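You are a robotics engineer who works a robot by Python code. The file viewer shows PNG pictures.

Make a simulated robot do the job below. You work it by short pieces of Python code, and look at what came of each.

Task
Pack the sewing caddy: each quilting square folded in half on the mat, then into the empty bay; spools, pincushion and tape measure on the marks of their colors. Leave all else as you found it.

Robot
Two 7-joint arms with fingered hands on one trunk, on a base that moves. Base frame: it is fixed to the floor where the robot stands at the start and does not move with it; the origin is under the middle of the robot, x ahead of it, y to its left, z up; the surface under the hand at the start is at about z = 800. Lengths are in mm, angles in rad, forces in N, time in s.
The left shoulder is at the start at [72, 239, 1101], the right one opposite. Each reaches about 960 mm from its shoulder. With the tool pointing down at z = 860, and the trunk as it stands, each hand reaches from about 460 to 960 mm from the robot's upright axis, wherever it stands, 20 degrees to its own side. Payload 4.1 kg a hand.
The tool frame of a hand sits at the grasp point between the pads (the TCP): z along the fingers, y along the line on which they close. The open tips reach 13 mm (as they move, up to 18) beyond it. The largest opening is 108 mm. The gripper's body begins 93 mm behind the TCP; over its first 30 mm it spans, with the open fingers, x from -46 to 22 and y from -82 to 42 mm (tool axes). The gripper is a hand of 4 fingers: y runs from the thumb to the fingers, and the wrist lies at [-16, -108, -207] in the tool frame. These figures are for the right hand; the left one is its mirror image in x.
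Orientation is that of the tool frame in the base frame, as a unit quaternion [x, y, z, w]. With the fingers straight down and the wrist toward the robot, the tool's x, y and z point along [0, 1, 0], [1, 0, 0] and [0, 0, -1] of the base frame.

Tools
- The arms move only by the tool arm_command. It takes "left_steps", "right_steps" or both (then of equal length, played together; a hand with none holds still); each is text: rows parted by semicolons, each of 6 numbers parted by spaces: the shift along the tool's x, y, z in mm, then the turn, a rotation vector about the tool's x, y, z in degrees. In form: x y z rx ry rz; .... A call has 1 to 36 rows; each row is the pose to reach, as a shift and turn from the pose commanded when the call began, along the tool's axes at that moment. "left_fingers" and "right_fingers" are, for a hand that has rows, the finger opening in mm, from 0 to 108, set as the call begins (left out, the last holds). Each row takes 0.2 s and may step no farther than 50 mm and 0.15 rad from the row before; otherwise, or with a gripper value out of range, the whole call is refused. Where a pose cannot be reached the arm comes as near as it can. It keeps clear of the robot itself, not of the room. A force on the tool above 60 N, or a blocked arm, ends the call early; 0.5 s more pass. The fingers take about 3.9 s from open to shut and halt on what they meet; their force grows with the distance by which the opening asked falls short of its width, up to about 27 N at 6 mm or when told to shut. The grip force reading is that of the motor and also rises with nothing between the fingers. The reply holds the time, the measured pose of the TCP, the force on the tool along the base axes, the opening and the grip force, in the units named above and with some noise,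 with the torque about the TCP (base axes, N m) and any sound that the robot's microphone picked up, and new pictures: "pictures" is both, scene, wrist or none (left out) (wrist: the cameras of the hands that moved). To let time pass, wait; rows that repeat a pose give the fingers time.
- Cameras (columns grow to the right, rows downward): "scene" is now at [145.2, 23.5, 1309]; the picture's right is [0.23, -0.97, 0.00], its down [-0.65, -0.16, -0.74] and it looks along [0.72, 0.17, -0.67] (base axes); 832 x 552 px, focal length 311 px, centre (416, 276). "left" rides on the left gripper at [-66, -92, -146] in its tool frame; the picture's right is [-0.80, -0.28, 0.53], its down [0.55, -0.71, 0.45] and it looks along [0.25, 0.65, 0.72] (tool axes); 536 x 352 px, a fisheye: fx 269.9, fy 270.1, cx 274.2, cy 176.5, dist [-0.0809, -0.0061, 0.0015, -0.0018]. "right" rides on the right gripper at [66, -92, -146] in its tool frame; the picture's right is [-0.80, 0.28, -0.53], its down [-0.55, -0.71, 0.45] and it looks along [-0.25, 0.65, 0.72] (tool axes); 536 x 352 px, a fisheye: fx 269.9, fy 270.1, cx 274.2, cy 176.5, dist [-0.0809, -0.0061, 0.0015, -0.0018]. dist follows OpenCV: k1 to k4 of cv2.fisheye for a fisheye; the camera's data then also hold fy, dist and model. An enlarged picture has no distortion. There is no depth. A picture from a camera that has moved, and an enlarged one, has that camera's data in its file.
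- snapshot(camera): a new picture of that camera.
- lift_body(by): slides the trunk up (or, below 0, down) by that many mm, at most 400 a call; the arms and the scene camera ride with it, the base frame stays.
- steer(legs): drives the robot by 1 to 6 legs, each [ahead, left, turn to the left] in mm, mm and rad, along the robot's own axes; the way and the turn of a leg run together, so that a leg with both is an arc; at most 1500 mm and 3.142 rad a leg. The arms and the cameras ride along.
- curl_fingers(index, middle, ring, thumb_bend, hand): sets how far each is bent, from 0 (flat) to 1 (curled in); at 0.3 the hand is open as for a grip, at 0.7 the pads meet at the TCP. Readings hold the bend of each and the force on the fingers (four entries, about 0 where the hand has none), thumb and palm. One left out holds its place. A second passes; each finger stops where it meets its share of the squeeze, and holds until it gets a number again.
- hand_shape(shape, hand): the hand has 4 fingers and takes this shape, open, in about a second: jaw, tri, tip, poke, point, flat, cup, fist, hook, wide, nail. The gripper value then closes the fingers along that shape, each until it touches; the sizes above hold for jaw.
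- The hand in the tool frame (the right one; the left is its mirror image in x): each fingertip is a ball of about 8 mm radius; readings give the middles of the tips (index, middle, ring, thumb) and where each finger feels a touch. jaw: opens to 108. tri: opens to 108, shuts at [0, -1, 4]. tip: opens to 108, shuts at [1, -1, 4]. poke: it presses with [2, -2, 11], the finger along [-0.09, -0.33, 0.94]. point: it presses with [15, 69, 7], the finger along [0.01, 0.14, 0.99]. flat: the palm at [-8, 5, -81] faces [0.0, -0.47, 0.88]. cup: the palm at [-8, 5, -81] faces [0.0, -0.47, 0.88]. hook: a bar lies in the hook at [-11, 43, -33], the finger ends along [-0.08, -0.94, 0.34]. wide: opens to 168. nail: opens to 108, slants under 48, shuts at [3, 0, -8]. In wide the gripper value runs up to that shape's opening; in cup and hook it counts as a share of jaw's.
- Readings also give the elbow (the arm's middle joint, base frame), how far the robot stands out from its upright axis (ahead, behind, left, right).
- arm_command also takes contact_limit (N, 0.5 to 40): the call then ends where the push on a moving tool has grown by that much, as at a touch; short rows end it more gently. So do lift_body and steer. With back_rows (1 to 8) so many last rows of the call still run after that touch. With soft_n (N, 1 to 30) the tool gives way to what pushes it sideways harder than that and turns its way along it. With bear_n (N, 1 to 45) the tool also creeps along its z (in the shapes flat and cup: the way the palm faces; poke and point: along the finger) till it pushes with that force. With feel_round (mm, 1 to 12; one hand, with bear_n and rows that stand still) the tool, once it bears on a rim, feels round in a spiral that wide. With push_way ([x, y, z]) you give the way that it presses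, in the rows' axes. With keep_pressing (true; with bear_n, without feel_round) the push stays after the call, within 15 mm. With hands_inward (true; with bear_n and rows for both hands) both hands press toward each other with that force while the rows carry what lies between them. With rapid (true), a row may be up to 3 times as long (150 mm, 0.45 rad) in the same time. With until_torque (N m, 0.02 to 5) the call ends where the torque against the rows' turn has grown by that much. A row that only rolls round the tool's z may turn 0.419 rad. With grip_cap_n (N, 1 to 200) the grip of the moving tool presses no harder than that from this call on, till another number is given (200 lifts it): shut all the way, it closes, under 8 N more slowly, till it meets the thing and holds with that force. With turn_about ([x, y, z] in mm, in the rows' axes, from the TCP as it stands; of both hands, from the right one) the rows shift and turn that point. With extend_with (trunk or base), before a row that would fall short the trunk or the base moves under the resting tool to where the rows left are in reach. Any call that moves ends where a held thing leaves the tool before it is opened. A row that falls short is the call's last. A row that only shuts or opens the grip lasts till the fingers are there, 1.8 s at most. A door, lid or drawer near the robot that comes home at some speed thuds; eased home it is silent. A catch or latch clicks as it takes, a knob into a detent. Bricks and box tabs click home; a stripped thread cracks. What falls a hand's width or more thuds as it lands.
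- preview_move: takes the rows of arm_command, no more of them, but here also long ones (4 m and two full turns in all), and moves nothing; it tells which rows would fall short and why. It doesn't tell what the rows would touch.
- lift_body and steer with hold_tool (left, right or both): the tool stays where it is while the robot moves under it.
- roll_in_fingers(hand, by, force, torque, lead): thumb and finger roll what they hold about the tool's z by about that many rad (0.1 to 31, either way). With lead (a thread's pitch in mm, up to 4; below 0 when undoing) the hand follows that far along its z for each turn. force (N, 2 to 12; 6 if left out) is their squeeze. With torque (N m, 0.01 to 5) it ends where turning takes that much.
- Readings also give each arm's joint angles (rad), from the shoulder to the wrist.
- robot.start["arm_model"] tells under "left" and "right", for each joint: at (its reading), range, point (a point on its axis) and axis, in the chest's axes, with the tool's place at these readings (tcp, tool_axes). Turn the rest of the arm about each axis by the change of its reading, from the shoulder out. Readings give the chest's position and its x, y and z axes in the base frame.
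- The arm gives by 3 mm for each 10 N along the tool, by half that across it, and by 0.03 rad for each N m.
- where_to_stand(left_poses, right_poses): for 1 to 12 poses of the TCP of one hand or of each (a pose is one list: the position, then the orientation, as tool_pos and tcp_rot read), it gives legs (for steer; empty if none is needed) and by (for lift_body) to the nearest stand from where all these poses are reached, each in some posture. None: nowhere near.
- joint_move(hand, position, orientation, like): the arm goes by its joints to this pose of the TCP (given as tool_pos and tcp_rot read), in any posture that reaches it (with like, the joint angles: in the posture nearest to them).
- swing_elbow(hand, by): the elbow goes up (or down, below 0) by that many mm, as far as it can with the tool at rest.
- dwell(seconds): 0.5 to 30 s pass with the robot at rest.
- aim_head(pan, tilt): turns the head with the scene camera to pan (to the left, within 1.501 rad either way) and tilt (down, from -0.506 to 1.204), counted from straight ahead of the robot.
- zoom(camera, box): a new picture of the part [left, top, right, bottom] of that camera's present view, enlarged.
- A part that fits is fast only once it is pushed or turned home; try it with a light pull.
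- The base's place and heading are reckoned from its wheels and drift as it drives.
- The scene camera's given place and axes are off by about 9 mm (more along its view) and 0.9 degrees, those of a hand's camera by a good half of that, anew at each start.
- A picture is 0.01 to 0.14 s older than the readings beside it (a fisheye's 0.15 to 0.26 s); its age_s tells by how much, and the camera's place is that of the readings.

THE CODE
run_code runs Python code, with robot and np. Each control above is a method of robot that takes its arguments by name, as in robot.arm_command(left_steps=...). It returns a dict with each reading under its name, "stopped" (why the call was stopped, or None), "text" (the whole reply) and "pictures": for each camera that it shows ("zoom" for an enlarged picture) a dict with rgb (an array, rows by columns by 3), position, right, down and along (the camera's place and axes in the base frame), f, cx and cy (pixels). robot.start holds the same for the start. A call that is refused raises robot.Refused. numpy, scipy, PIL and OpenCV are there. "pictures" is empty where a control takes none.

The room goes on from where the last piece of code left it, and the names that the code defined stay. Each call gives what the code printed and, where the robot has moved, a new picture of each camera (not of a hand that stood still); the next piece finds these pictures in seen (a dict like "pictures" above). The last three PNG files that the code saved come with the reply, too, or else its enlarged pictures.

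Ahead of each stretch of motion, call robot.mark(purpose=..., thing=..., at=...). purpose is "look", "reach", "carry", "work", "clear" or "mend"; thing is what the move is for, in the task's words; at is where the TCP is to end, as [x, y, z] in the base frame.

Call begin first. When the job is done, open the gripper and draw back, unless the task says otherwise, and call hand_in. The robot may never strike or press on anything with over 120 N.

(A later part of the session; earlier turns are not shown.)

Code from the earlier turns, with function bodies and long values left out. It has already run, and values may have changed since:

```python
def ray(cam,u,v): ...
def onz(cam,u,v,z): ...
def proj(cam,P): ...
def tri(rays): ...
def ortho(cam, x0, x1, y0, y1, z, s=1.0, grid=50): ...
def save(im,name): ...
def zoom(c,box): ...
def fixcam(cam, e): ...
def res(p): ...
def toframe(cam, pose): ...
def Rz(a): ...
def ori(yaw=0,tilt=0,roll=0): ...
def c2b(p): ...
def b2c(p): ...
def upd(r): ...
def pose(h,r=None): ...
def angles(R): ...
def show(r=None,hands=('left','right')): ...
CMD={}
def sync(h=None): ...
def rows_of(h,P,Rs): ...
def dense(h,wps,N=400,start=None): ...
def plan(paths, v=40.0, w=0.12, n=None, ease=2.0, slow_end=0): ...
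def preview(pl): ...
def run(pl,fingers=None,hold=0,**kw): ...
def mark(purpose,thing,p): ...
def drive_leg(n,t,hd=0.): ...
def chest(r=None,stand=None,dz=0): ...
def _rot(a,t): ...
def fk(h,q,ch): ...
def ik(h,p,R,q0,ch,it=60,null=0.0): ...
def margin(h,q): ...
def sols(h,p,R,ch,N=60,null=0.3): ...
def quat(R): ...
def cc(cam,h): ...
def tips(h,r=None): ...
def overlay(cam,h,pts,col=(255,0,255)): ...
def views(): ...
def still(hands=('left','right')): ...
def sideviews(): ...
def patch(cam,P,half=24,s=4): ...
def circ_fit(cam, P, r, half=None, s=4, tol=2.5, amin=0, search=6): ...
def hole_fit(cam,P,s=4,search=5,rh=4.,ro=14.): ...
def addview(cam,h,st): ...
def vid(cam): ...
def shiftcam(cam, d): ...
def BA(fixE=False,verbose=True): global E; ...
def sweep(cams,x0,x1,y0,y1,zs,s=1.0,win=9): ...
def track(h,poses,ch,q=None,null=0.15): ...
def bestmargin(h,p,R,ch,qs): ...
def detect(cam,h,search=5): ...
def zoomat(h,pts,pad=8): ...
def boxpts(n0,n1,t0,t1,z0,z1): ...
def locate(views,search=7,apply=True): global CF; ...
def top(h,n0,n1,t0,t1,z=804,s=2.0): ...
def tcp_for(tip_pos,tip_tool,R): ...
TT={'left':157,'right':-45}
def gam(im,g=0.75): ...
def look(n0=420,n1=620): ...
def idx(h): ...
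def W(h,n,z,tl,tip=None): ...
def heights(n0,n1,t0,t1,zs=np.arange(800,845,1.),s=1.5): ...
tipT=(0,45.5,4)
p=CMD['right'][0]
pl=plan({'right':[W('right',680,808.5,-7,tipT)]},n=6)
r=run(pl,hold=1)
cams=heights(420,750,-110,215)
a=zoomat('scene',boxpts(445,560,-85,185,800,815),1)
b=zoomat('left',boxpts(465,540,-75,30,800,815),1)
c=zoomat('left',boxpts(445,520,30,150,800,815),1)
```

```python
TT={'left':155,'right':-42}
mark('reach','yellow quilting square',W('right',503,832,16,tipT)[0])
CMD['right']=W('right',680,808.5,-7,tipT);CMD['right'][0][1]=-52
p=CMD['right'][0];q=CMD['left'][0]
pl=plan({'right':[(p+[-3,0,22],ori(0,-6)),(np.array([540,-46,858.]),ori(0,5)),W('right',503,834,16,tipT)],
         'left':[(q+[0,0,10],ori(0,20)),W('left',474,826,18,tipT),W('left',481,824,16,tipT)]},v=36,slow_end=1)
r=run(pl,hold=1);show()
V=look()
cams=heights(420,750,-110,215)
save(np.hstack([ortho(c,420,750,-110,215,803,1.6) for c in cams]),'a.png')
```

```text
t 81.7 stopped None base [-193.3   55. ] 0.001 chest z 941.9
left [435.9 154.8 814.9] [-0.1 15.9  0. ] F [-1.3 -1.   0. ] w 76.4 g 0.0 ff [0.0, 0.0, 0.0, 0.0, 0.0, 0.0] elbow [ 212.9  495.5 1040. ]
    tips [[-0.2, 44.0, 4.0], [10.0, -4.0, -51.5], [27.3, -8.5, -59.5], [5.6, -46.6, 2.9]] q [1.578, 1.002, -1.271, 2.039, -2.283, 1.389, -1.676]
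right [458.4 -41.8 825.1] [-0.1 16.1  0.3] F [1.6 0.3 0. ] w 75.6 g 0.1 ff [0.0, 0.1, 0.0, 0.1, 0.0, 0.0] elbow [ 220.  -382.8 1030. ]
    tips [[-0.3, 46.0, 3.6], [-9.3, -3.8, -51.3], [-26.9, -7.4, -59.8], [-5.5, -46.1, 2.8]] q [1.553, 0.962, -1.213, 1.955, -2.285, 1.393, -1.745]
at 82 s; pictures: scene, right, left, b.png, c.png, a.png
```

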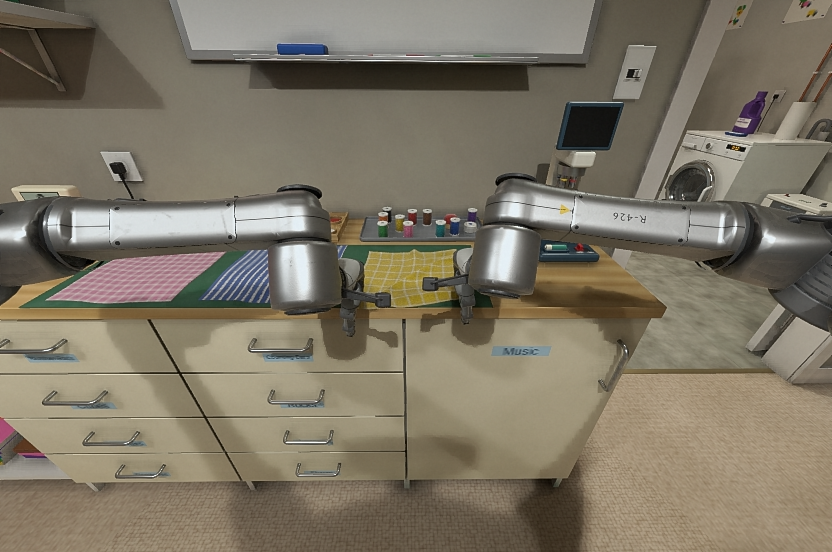

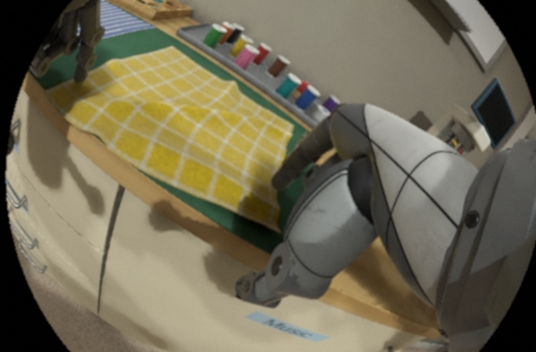

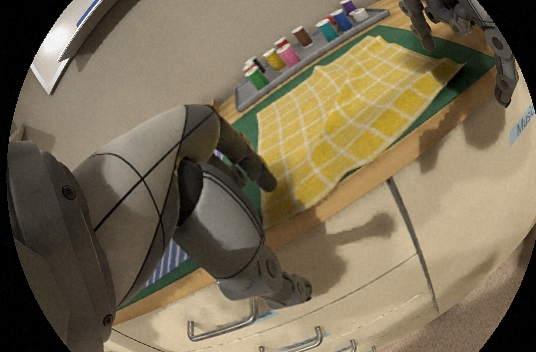

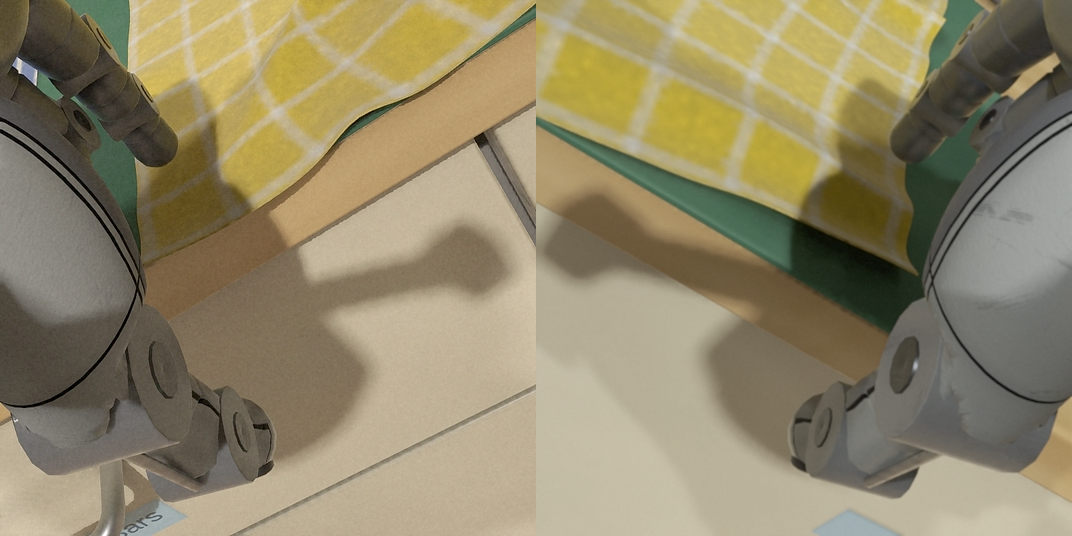

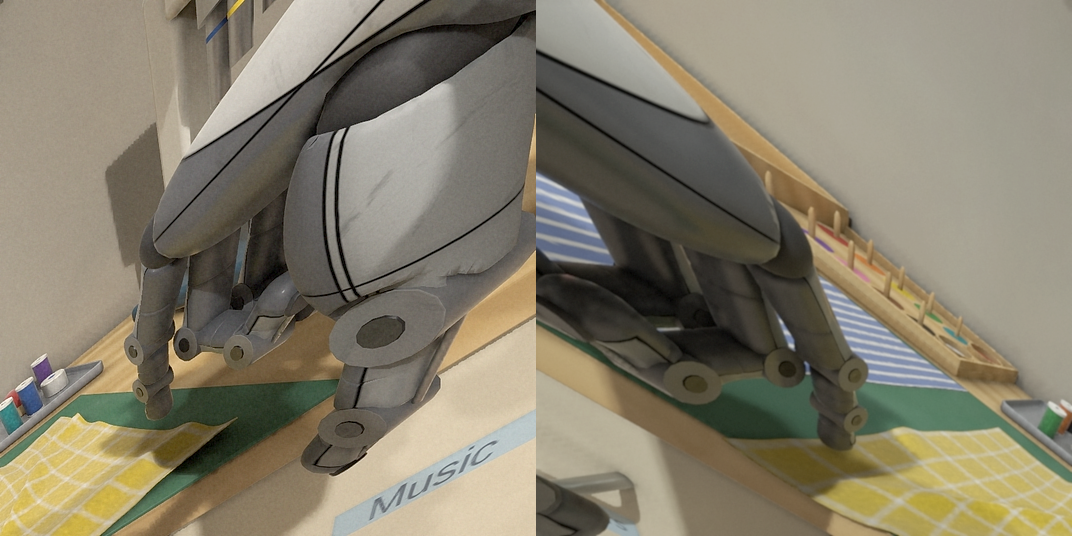

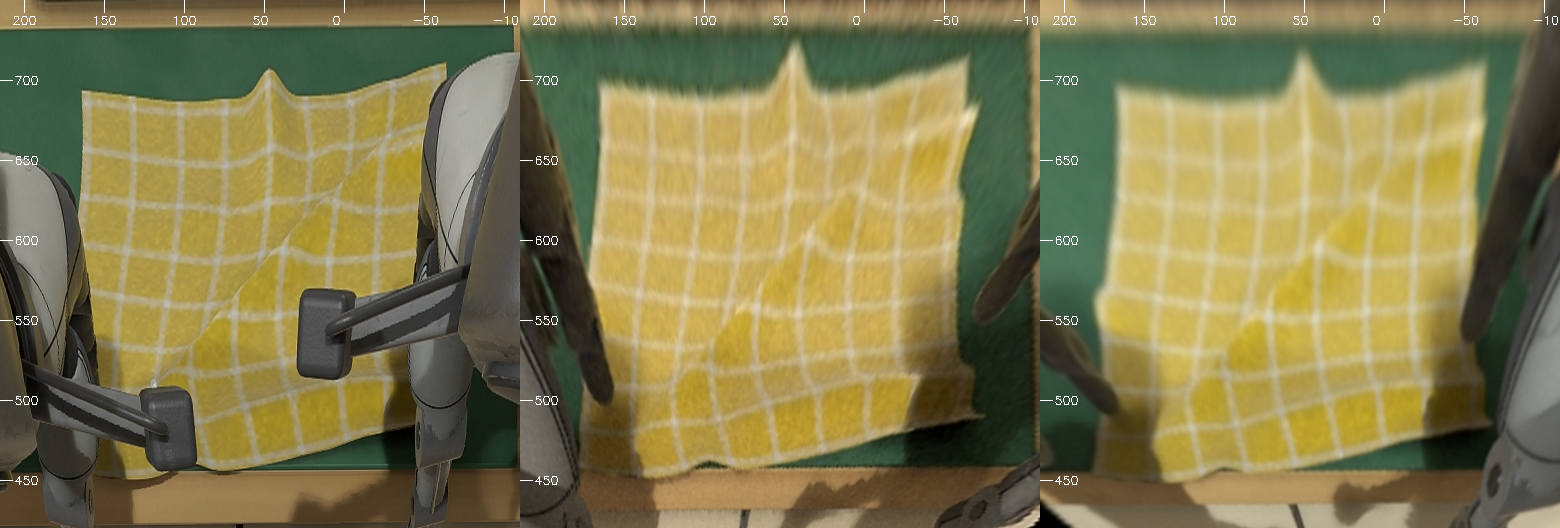

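```python
mark('work','yellow quilting square',W('right',465,808,24,tipT)[0])
N0={'left':481,'right':503}
P={}
for h in TT:
    sg=1 if h=='left' else -1
    w=[W(h,N0[h],818,16,tipT),W(h,N0[h],811,16,tipT),W(h,N0[h],808,16,tipT),W(h,N0[h],807.5,16,tipT)]
    for s in(0.1,0.28,0.5,0.72,0.9,1.0):
        a=W(h,N0[h]+(464.5-N0[h])*s,807.5,16+8*s,tipT);a[0][1]+=sg*3*s;w.append(a)
    P[h]=([a[0] for a in w],[a[1] for a in w])
r=run(P,hold=1);show()
print(np.vstack([tips('left')[[0,3]],tips('right')[[0,3]]]),[ (k,r[k]) for k in r if 'touch' in k])
V=look()
cams=heights(420,750,-110,215)
save(np.hstack([ortho(c,420,750,-110,215,803,1.6) for c in cams]),'a.png')
```

```text
t 84.4 stopped None base [-193.3   55. ] 0.001 chest z 941.9
left [421.7 157.3 794.2] [-0.1 24.4 -0.1] F [ 1.7 -0.8  5.7] w 78.1 g 0.0 ff [0.4, 0.1, 0.0, 0.0, 0.1, 0.0] elbow [ 214.9  498.  1022. ]
    tips [[-0.6, 48.6, 3.8], [10.0, -4.0, -51.5], [27.3, -8.5, -59.5], [5.6, -46.6, 2.9]] q [1.525, 0.993, -1.306, 2.197, -2.522, 1.477, -1.522]
right [422.4 -44.5 794.7] [ 0.  24.5  0.4] F [4.3 0.9 5.5] w 76.8 g 0.1 ff [0.5, 0.0, 0.0, 0.0, 0.0, 0.0] elbow [ 219.7 -389.1 1009. ]
    tips [[-0.3, 46.0, 3.6], [-9.3, -3.8, -51.3], [-26.9, -7.4, -59.8], [-5.5, -46.1, 2.8]] q [1.491, 0.963, -1.255, 2.187, -2.531, 1.506, -1.546]
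[[467.5 156.5 810.8]
 [380.4 163.  772.3]
 [465.7 -44.8 810.5]
 [381.6 -50.  773. ]] [('right_touch', [[0.3, 42.8, 10.4], None, None, None])]
at 86 s; pictures: scene, right, left, b.png, c.png, a.png
```

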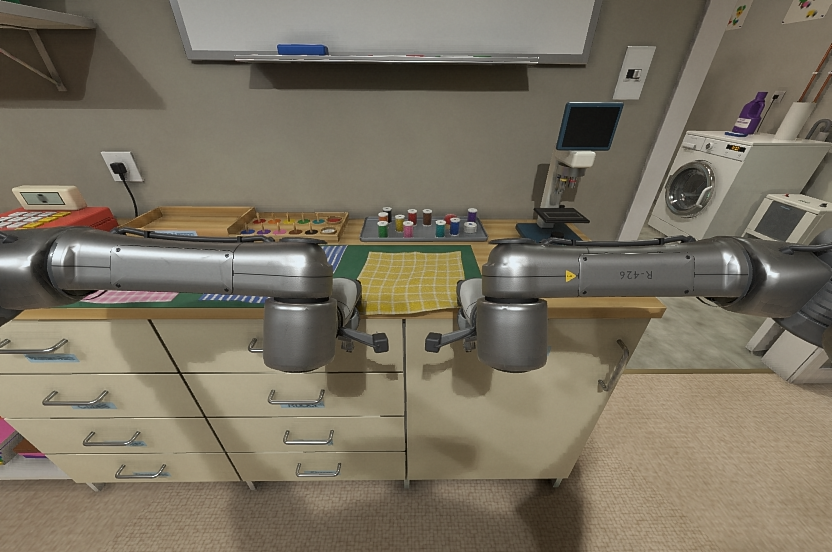

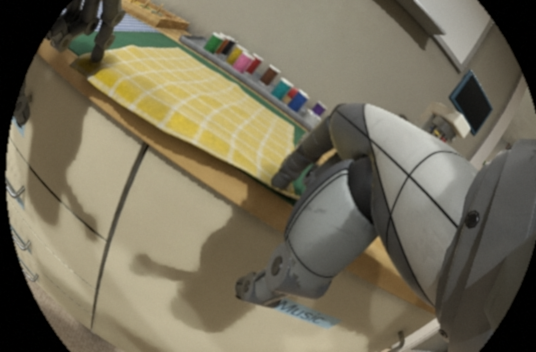

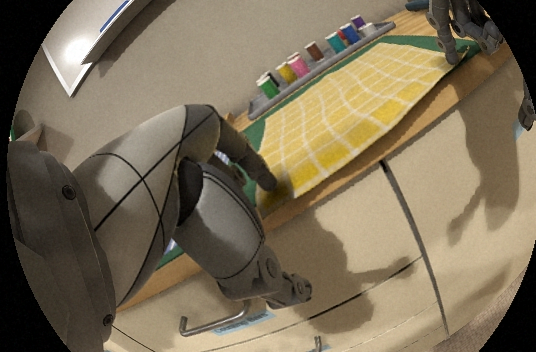

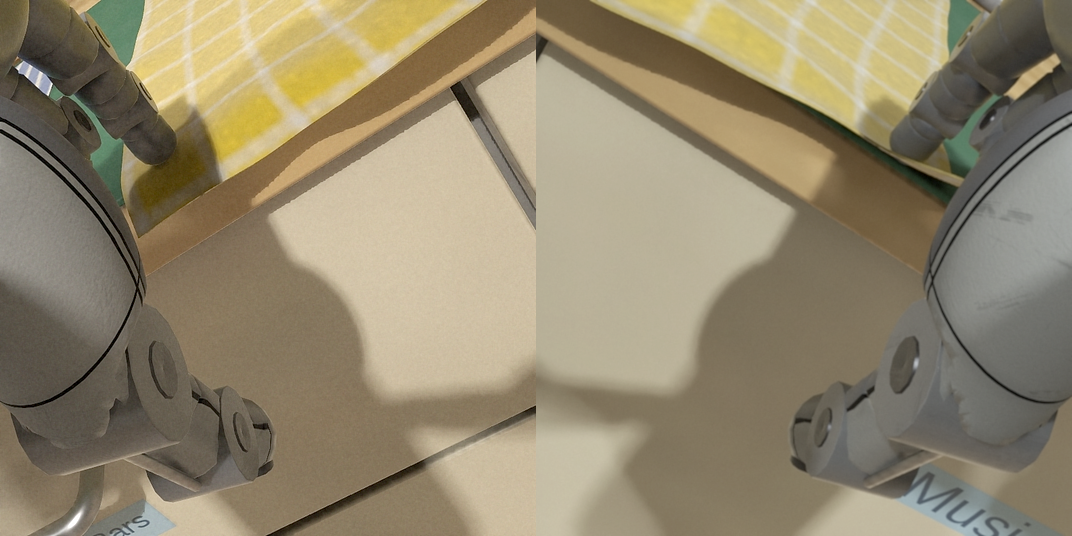

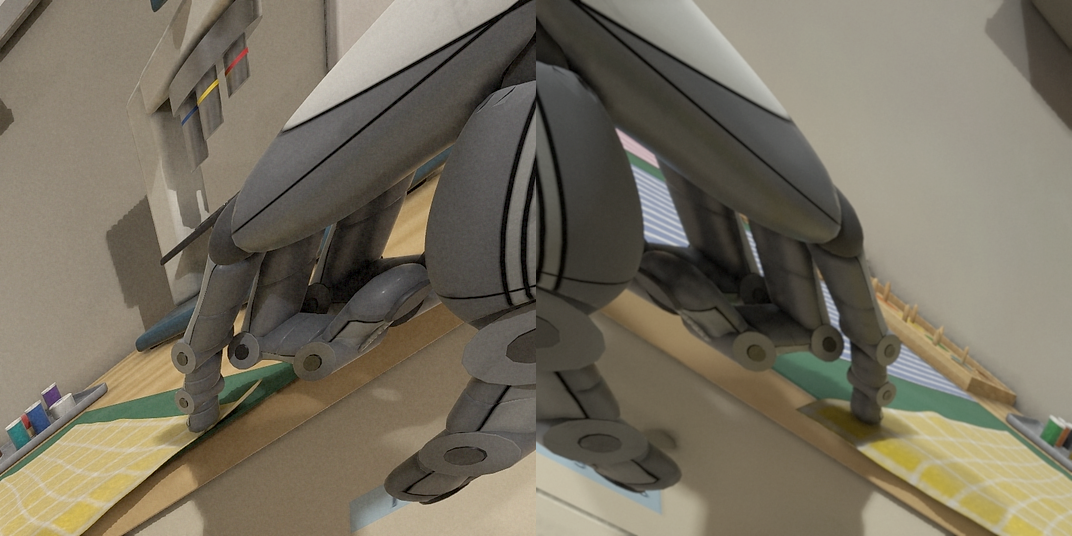

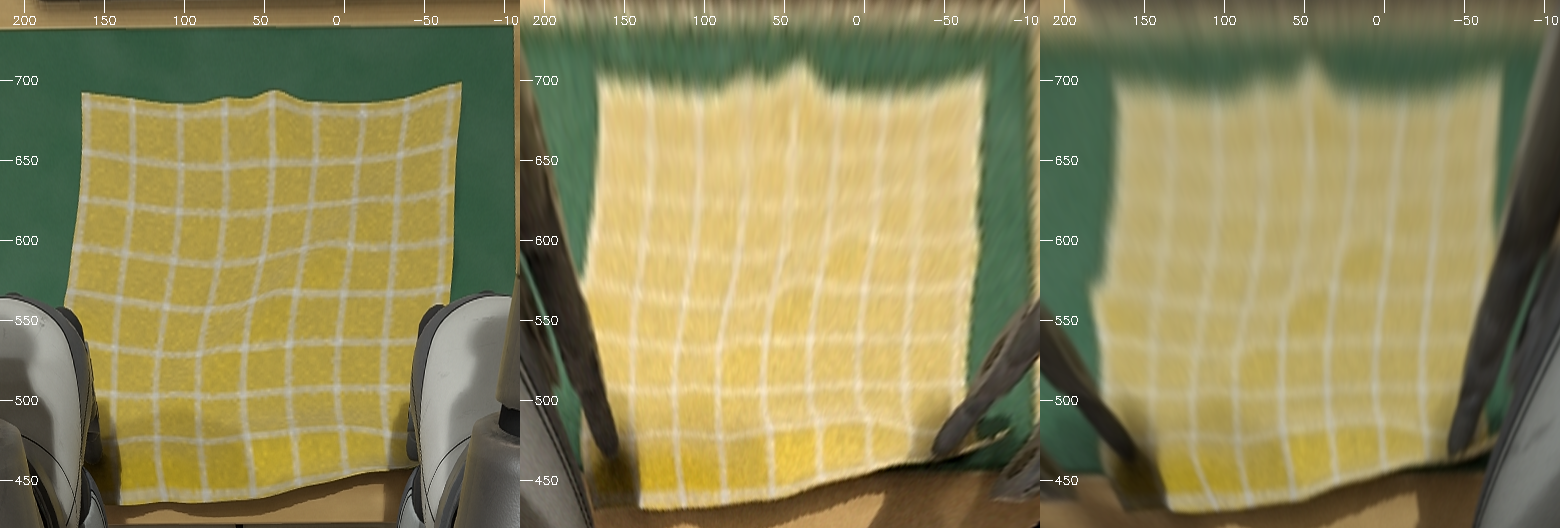

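```python
a=zoomat('left',boxpts(440,480,-75,-10,798,818),1);b=zoomat('right',boxpts(440,480,-75,-10,798,818),1)
c=zoomat('right',boxpts(430,475,110,185,792,812),1);d=zoomat('left',boxpts(430,475,110,185,792,812),1)
save(np.hstack([gam(a['rgb']),gam(b['rgb'])]),'a.png');save(np.hstack([gam(c['rgb']),gam(d['rgb'])]),'b.png')
e=zoomat('scene',boxpts(430,480,-50,160,795,815),1);save(gam(e['rgb']),'c.png')
QQ=(a,b,c,d,e)
```

```text
at 86 s; pictures: a.png, b.png, c.png
```

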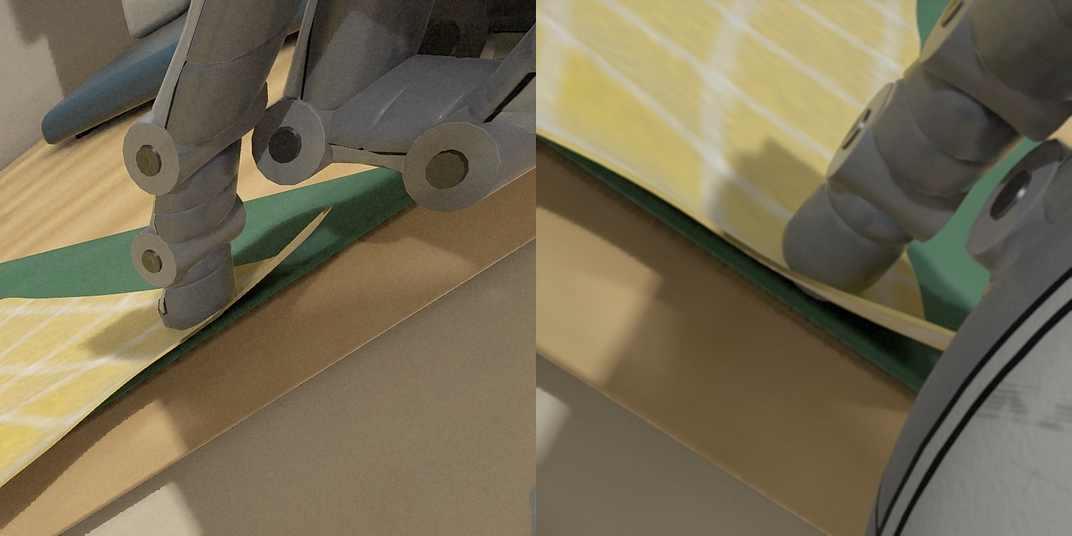

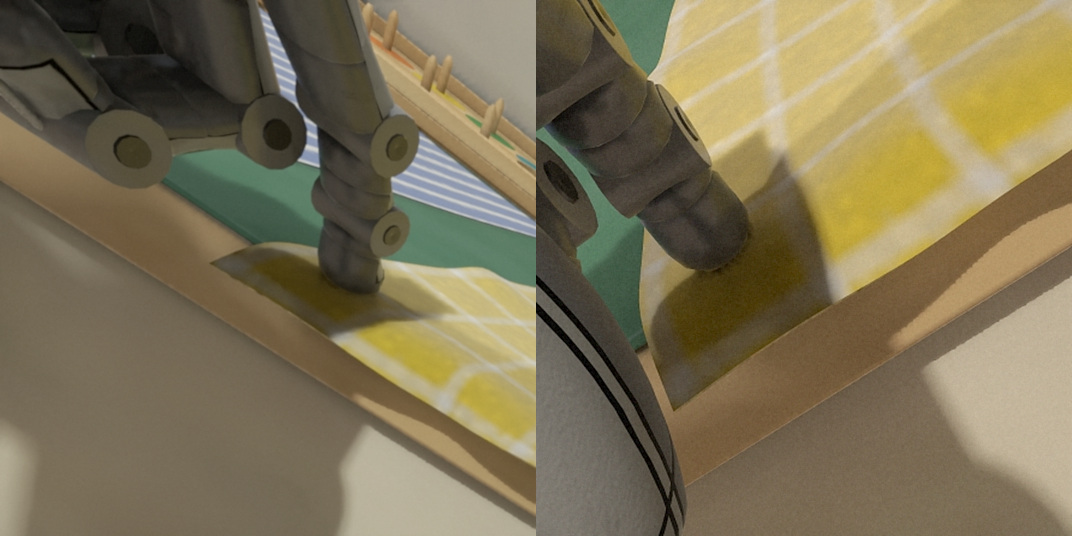

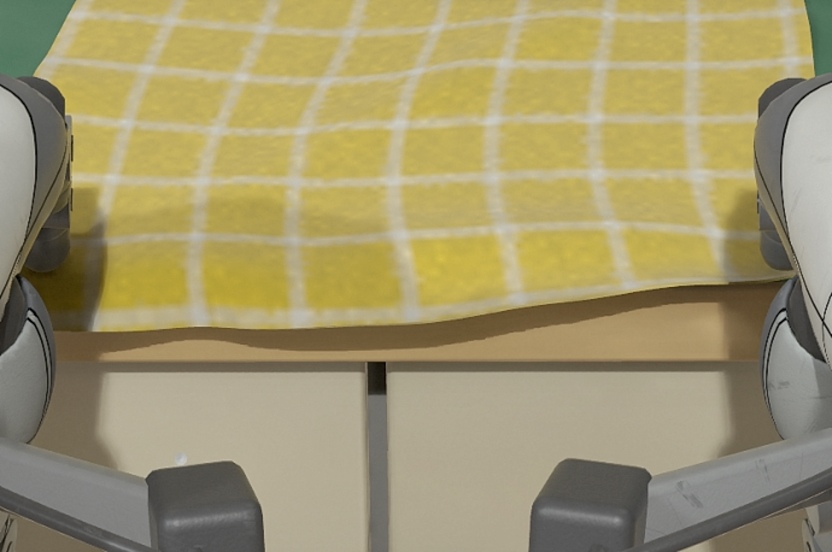

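```python
TT={'left':156,'right':-44}
def tipI(w): return np.array([0,w/2+8,4.3])
def tipTh(w): return np.array([0,-w/2-8,2.6])
def WT(h,n,z,tl,w): R=ori(0,tl);return (np.array([n,TT[h],z])-R@tipTh(w),R)
def WI(h,n,z,tl,w): R=ori(0,tl);return (np.array([n,TT[h],z])-R@tipI(w),R)
def seq(d): return {h:([a[0] for a in w],[a[1] for a in w]) for h,w in d.items()}
mark('reach','yellow quilting square',WT('left',448,785,30,46)[0])
ws=[72,66,61,55,50,46,46,46,46,46,46,46,46]
L=[WI('left',n,z,tl,w) for n,z,tl,w in zip([466,468,471,475,480,485,490,494,497,499,500,500,500],[814,817,817,816,815,814.5,814.5,814.5,814.5,814.5,814.5,814.5,814.5],[25,26,27,28,29,30,30,30,30,30,30,30,30],ws)]
R_=[WI('right',n,z,tl,w) for n,z,tl,w in zip([466,470,475,480,482,482,482,482,480,475,469,465,464],[815,820,821,820,818,815,810,808,807.5,807.5,807.5,807.5,807.5],[25,26,27,28,29,30,30,30,30,30,30,30,30],ws)]
P=seq({'left':L,'right':R_});print(preview(P)[:300])
r=run(P,fingers=46,hold=1);show()
print(np.vstack([tips('left')[[0,3]],tips('right')[[0,3]]]),[ (k,r[k]) for k in r if 'touch' in k])
def close():
    bx={h:boxpts(425,505,TT[h]-30,TT[h]+30,780,825) for h in TT}
    a=zoomat('left',bx['right'],1);b=zoomat('right',bx['right'],1);c=zoomat('right',bx['left'],1);d=zoomat('left',bx['left'],1)
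    save(np.hstack([gam(a['rgb']),gam(b['rgb'])]),'a.png');save(np.hstack([gam(c['rgb']),gam(d['rgb'])]),'b.png')
close()
```

```text
every row is in reach
left fingertips at the last pose, as now bent (base frame): [[422.0, 332.0, 822.0], [353.0, 316.0, 845.0], [340.0, 329.0, 851.0], [346.0, 308.0, 777.0]]
right fingertips at the last pose, as now bent (base frame): [[462.0, 133.0, 813.0], [399.0, 99.0, 837.0], [398.0, 79.0, 843.
t 88.8 stopped None base [-193.3   55. ] 0.001 chest z 941.9
left [470.3 155.4 802.5] [-0.1 29.9  0.1] F [-1.4  1.  -0.5] w 46.7 g 0.0 ff [0.1, 0.1, 0.0, 0.0, 0.0, 0.1] elbow [ 220.   491.7 1016. ]
    tips [[-0.1, 30.1, 4.4], [10.0, -4.0, -51.5], [27.1, -7.1, -59.2], [3.0, -30.6, 3.3]] q [1.518, 0.97, -1.321, 2.1, -2.635, 1.412, -1.543]
right [437.  -44.3 797. ] [ 0.1 30.4  0.1] F [4.3 0.9 4.3] w 49.2 g 0.0 ff [0.4, 0.1, 0.1, 0.0, 0.0, 0.0] elbow [ 222.6 -387.  1002. ]
    tips [[0.1, 33.9, 5.0], [-9.3, -3.8, -51.3], [-26.9, -7.4, -59.8], [-2.6, -30.2, 3.1]] q [1.475, 0.951, -1.276, 2.206, -2.669, 1.525, -1.517]
[[498.6 155.3 813.7]
 [445.4 158.5 784.4]
 [468.8 -44.2 809.8]
 [412.6 -47.  779. ]] [('right_touch', [[-0.3, 29.6, 10.9], None, None, None])]
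at 89 s; pictures: scene, right, left, a.png, b.png
```

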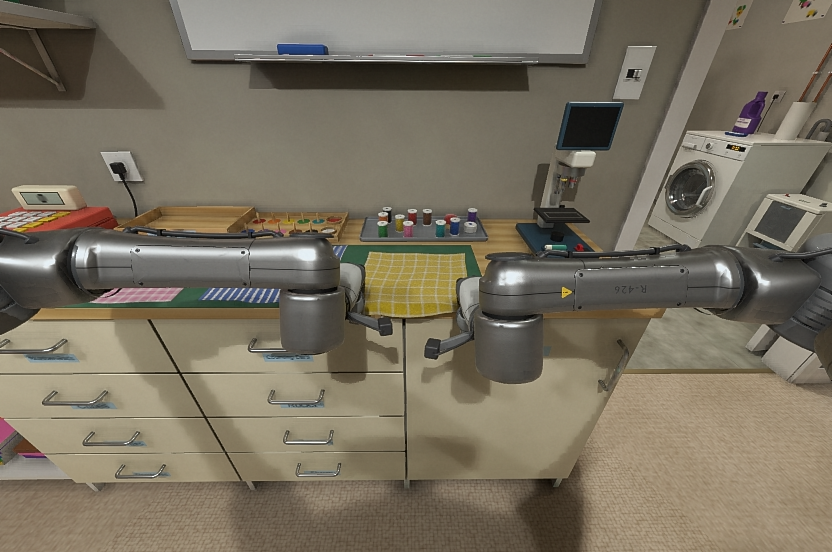

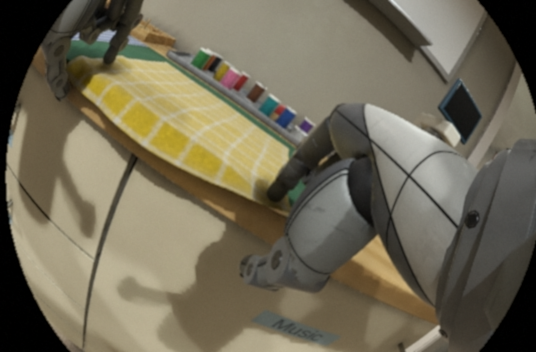

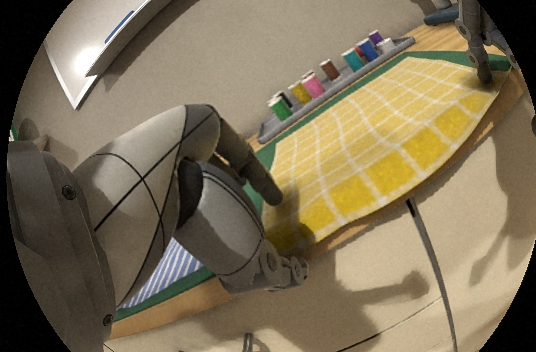

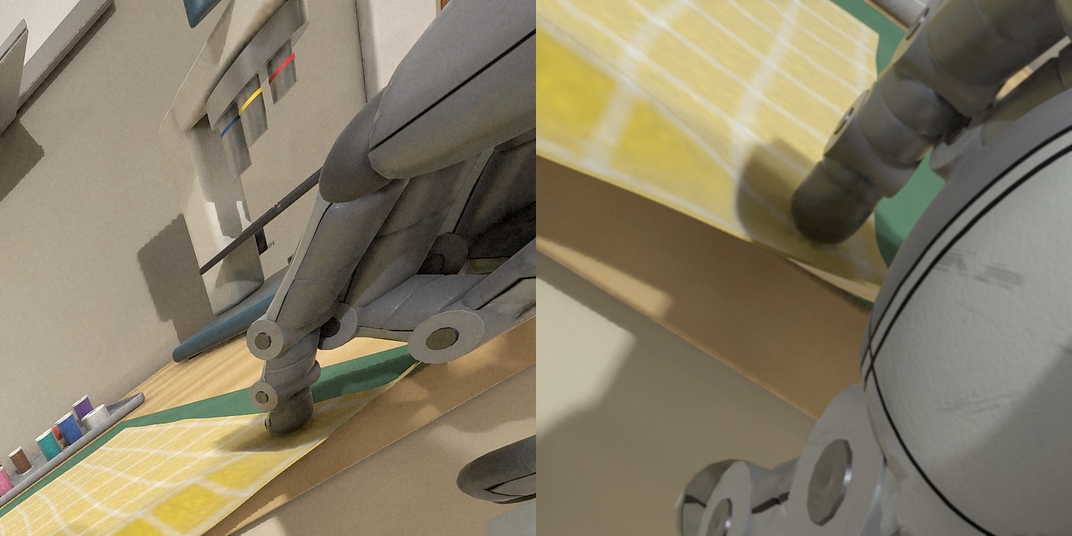

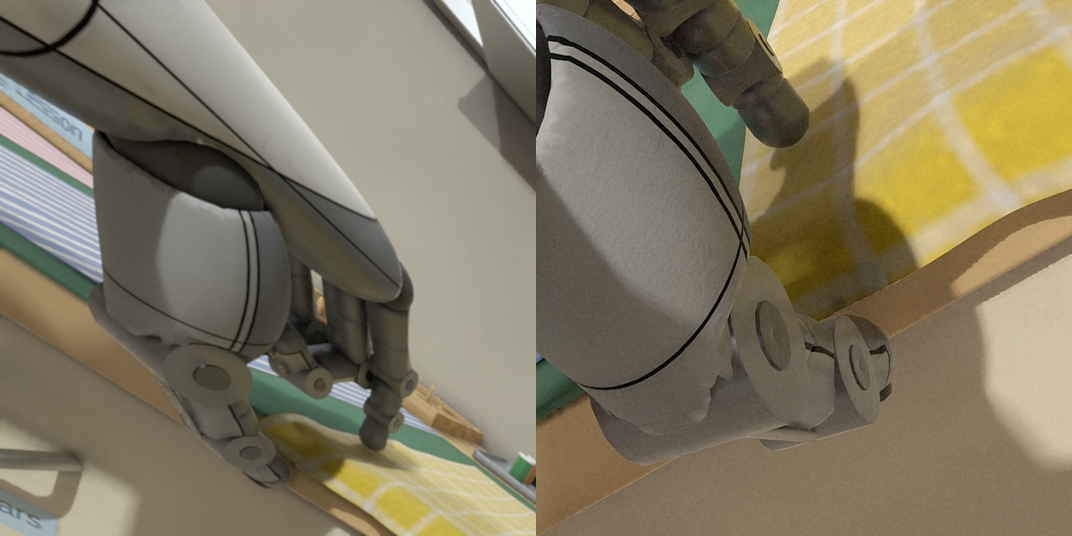

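```python
sync('right')
mark('work','yellow quilting square',WT('left',450,807,30,0)[0])
ws=[41,35,30,24,18,13,7,2,0,0]
zs=[788,791,793.5,796.5,799.5,802,805,807,808,808]
L=[WT('left',n,z,30,w) for n,z,w in zip([449,450,450,450,450,450,450,450,450,450],zs,ws)]
R_=[WT('right',n,z,30,w) for n,z,w in zip([419,429,438,445,449,451,452,452,452,452],[786,790,793,796.5,799.5,802,805,807,808,808],ws)]
r=run(seq({'left':L,'right':R_}),fingers=0,hold=2,grip_cap_n=10);show()
print(np.vstack([tips('left')[[0,3]],tips('right')[[0,3]]]),[ (k,r[k]) for k in r if 'touch' in k])
close()
```

```text
t 91.7 stopped None base [-193.3   55. ] 0.001 chest z 941.9
left [455.6 155.5 813.9] [-0.1 29.9  0.1] F [ 0.   1.4 -0.8] w 0.0 g 10.2 ff [0.0, 0.1, 0.0, 0.0, 0.0, 0.0] elbow [ 216.6  494.1 1024. ]
    tips [[-3.7, 3.4, 4.7], [10.7, -4.5, -55.0], [27.2, -7.0, -63.7], [-1.1, -8.0, 4.1]] q [1.536, 0.984, -1.307, 2.145, -2.608, 1.449, -1.536]
right [456.3 -43.6 811.8] [ 0.  29.7  0.3] F [-0.4  0.7 -1.9] w 37.6 g 0.1 ff [0.0, 0.0, 0.0, 0.1, 0.0, 0.0] elbow [ 221.7 -386.6 1011. ]
    tips [[-0.4, 32.9, 4.7], [-9.3, -3.8, -51.3], [-26.9, -7.4, -59.8], [0.1, -17.1, 3.7]] q [1.499, 0.956, -1.262, 2.135, -2.618, 1.47, -1.564]
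[[460.9 151.8 811.5]
 [450.7 154.4 806.4]
 [487.2 -43.9 824. ]
 [443.3 -43.5 800.1]] []
at 94 s; pictures: scene, right, left, a.png, b.png
```

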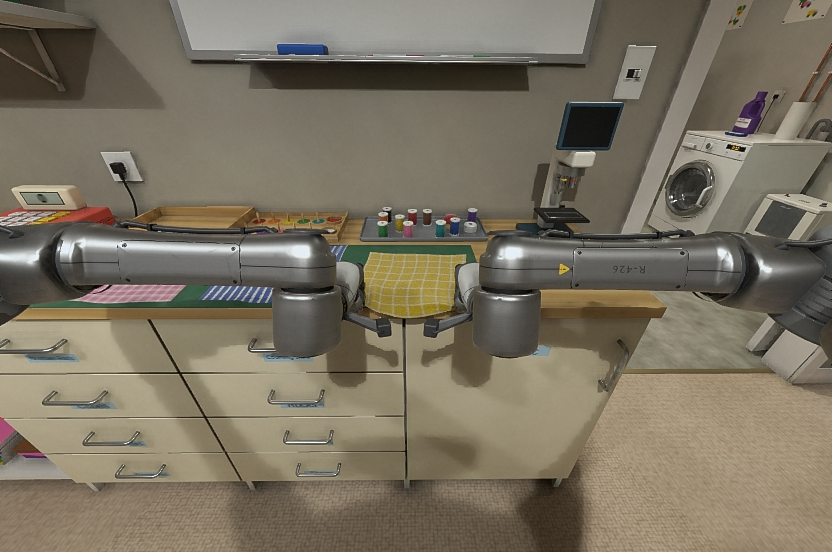

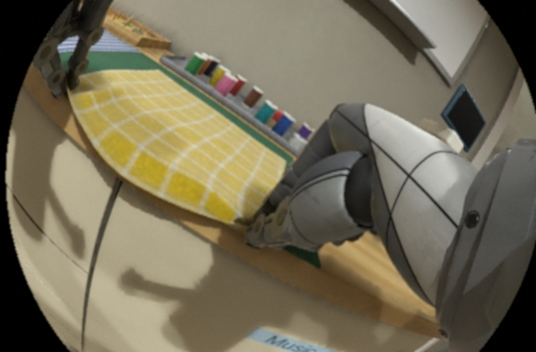

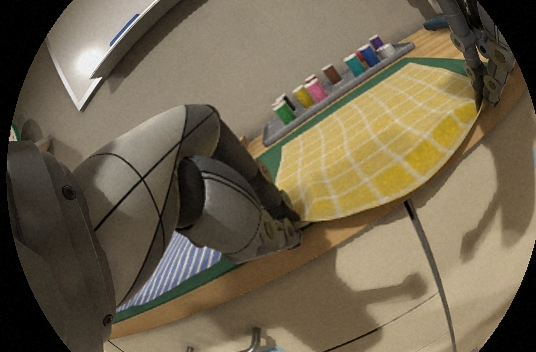

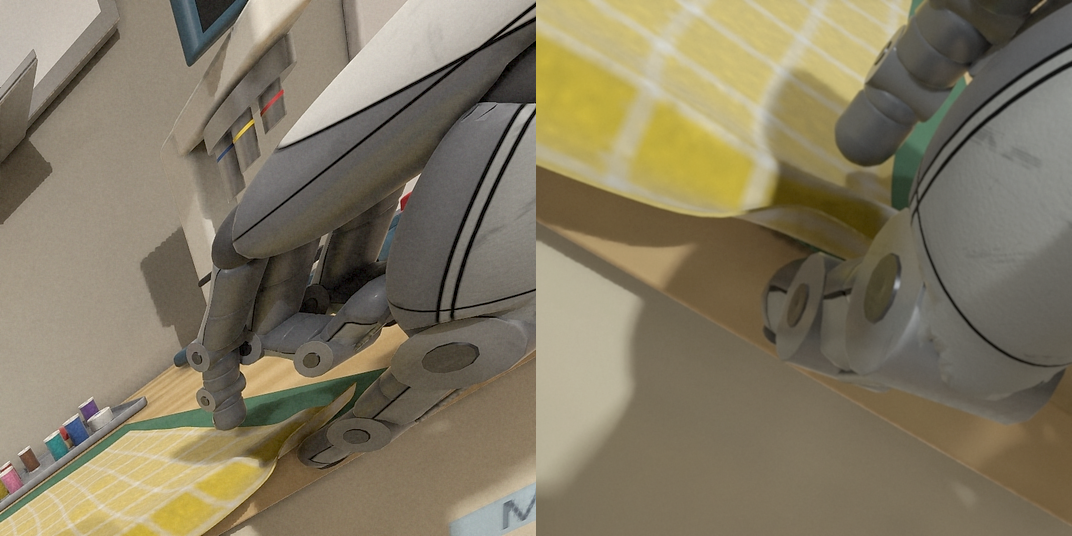

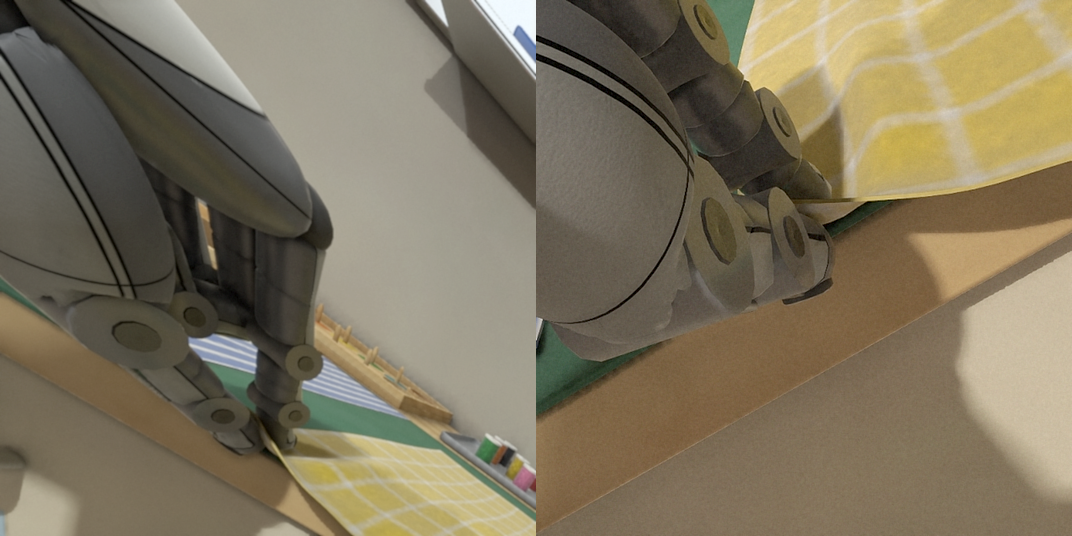

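```python
r=upd(robot.dwell(seconds=0.5));show()
print(np.vstack([tips('left')[[0,3]],tips('right')[[0,3]]]),[ (k,r[k]) for k in r if 'touch' in k])
close()
save(ortho(cc(zoomat('scene',boxpts(430,740,-100,200,802,815),1),'scene'),420,740,-100,200,803,2),'c.png')
```

```text
t 95.1 stopped None base [-193.3   55. ] 0.001 chest z 941.9
left [455.4 155.6 814.2] [-0.1 29.9  0.1] F [-0.1  1.5 -0.7] w 0.0 g 10.3 ff [0.0, 0.1, 0.0, 0.0, 0.0, 0.0] elbow [ 216.6  494.1 1024. ]
    tips [[-5.8, 4.1, 4.8], [10.0, -3.5, -64.1], [27.0, -4.1, -71.4], [-0.9, -6.9, 4.1]] q [1.536, 0.984, -1.307, 2.145, -2.608, 1.447, -1.536]
right [455.6 -43.6 812.7] [ 0.  29.7  0.3] F [-1.4  0.5 -0.8] w 0.0 g 9.7 ff [0.1, 0.1, 0.1, 0.0, 0.1, 0.0] elbow [ 220.8 -386.3 1011. ]
    tips [[7.4, 0.0, 3.5], [-8.5, -2.8, -62.5], [-26.4, -4.5, -70.9], [1.0, -7.2, 4.8]] q [1.501, 0.958, -1.26, 2.136, -2.616, 1.471, -1.564]
[[461.3 149.8 812.1]
 [451.4 154.7 807.2]
 [457.3 -36.2 809.7]
 [451.7 -42.6 805. ]] []
at 95 s; pictures: scene, a.png, b.png, c.png
```

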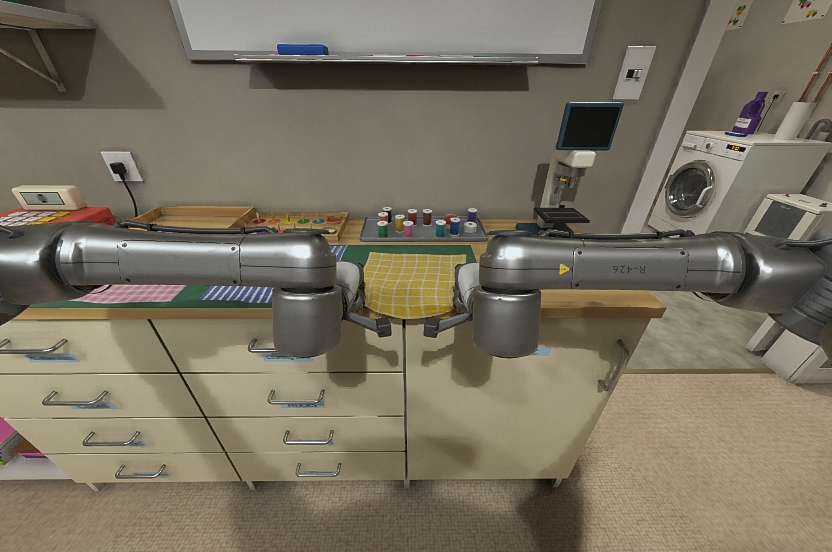

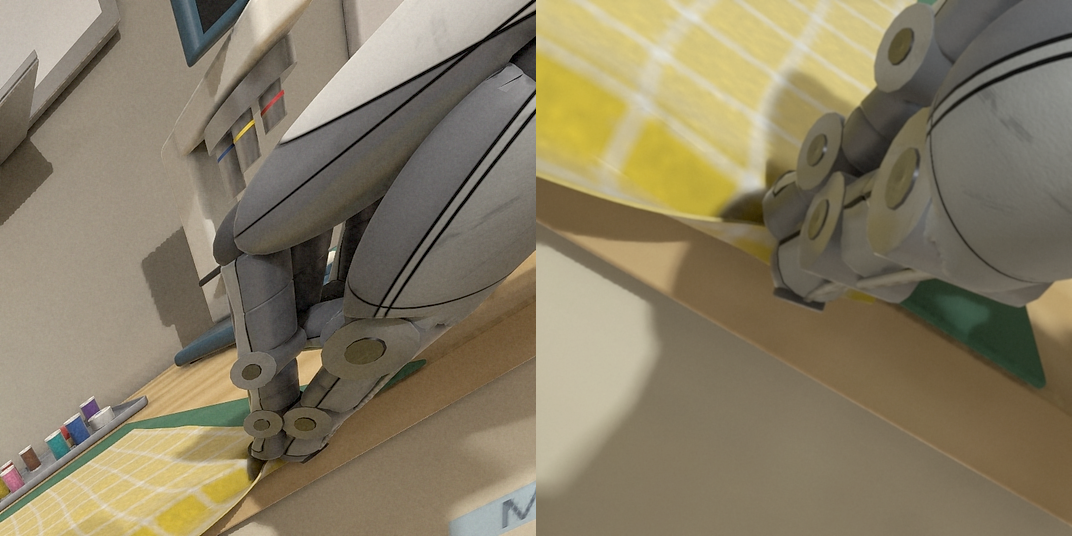

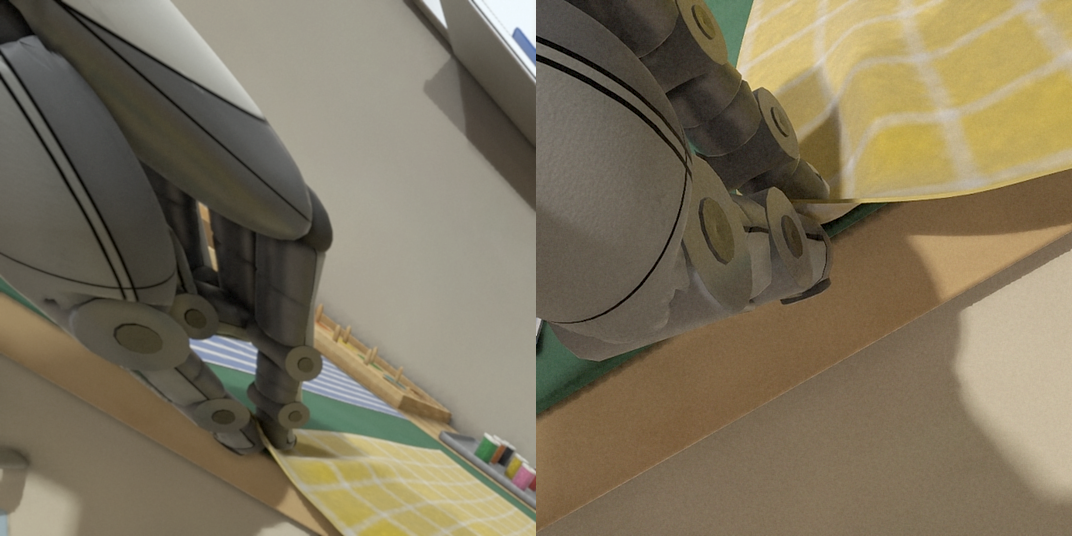

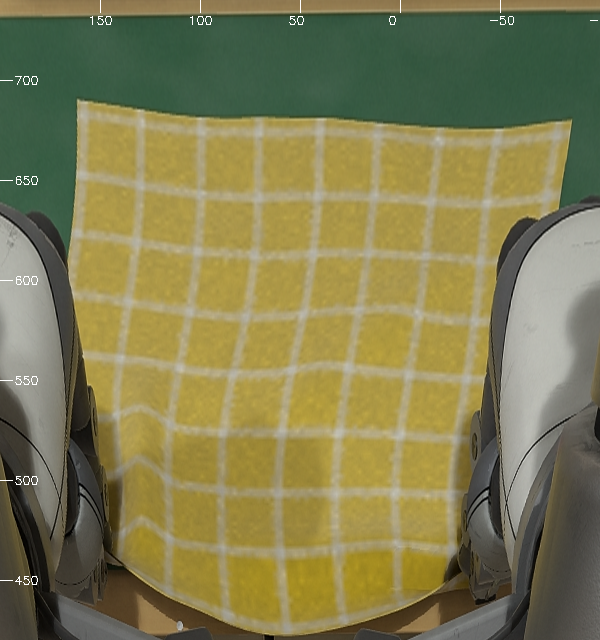

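```python
sync()
mark('work','yellow quilting square',[364,-45,826])
pl=plan({'left':[((430,156.5,822),ori(0,27)),((358,157.5,826),ori(0,18))],'right':[((433,-44.5,821),ori(0,27)),((366,-45.5,826),ori(0,18))]},v=18)
print(len(pl['left'][0]),preview(pl)[:100])
r=run(pl,hold=1);show()
print(np.vstack([tips('left')[[0,3]],tips('right')[[0,3]]]))
def topscene(n0=400,n1=740,t0=None,t1=None,z=803,s=2):
    c=(TT['left']+TT['right'])/2;t0=c-160 if t0 is None else t0;t1=c+160 if t1 is None else t1
    return ortho(cc(zoomat('scene',boxpts(n0,n1,t0,t1,z,z+10),1),'scene'),n0,n1,t0,t1,z,s)
save(topscene(),'c.png')
def grips():
    a=zoom('left',[470,40,536,120]);b=zoom('right',[15,30,110,110]);c=zoom('left',[240,170,360,300]);d=zoom('right',[190,170,310,300])
    save(np.hstack([gam(a['rgb']),gam(b['rgb'])]),'a.png');save(np.hstack([gam(c['rgb']),gam(d['rgb'])]),'b.png')
grips()
```

```text
8 every row is in reach
left fingertips at the last pose, as now bent (base frame): [[285.0, 274.0, 82
t 97.4 stopped None base [-193.3   55. ] 0.001 chest z 941.9
left [358.  157.9 825.6] [ 0.2 18.2  0.1] F [-0.7  1.   0. ] w 0.0 g 10.3 ff [0.0, 0.0, 0.0, 0.0, 0.0, 0.0] elbow [ 206.2  500.3 1052. ]
    tips [[-5.8, 4.1, 4.8], [10.0, -3.5, -64.1], [27.0, -4.1, -71.4], [-0.9, -6.9, 4.1]] q [1.602, 1.028, -1.229, 2.3, -2.283, 1.58, -1.508]
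right [366.8 -45.4 825.7] [-0.2 18.  -0. ] F [ 0.9  1.2 -1.3] w 0.0 g 2.6 ff [0.0, 0.1, 0.1, 0.1, 0.0, 0.0] elbow [ 212.6 -390.6 1038. ]
    tips [[3.3, 4.8, 4.6], [-8.8, -4.8, -56.5], [-26.7, -7.5, -65.6], [0.7, -6.9, 3.7]] q [1.566, 0.995, -1.183, 2.264, -2.297, 1.599, -1.546]
[[363.4 152.1 822.3]
 [352.7 157.  819.6]
 [372.8 -42.1 822.8]
 [361.3 -44.7 820. ]]
at 97 s; pictures: scene, right, left, c.png, a.png, b.png
```

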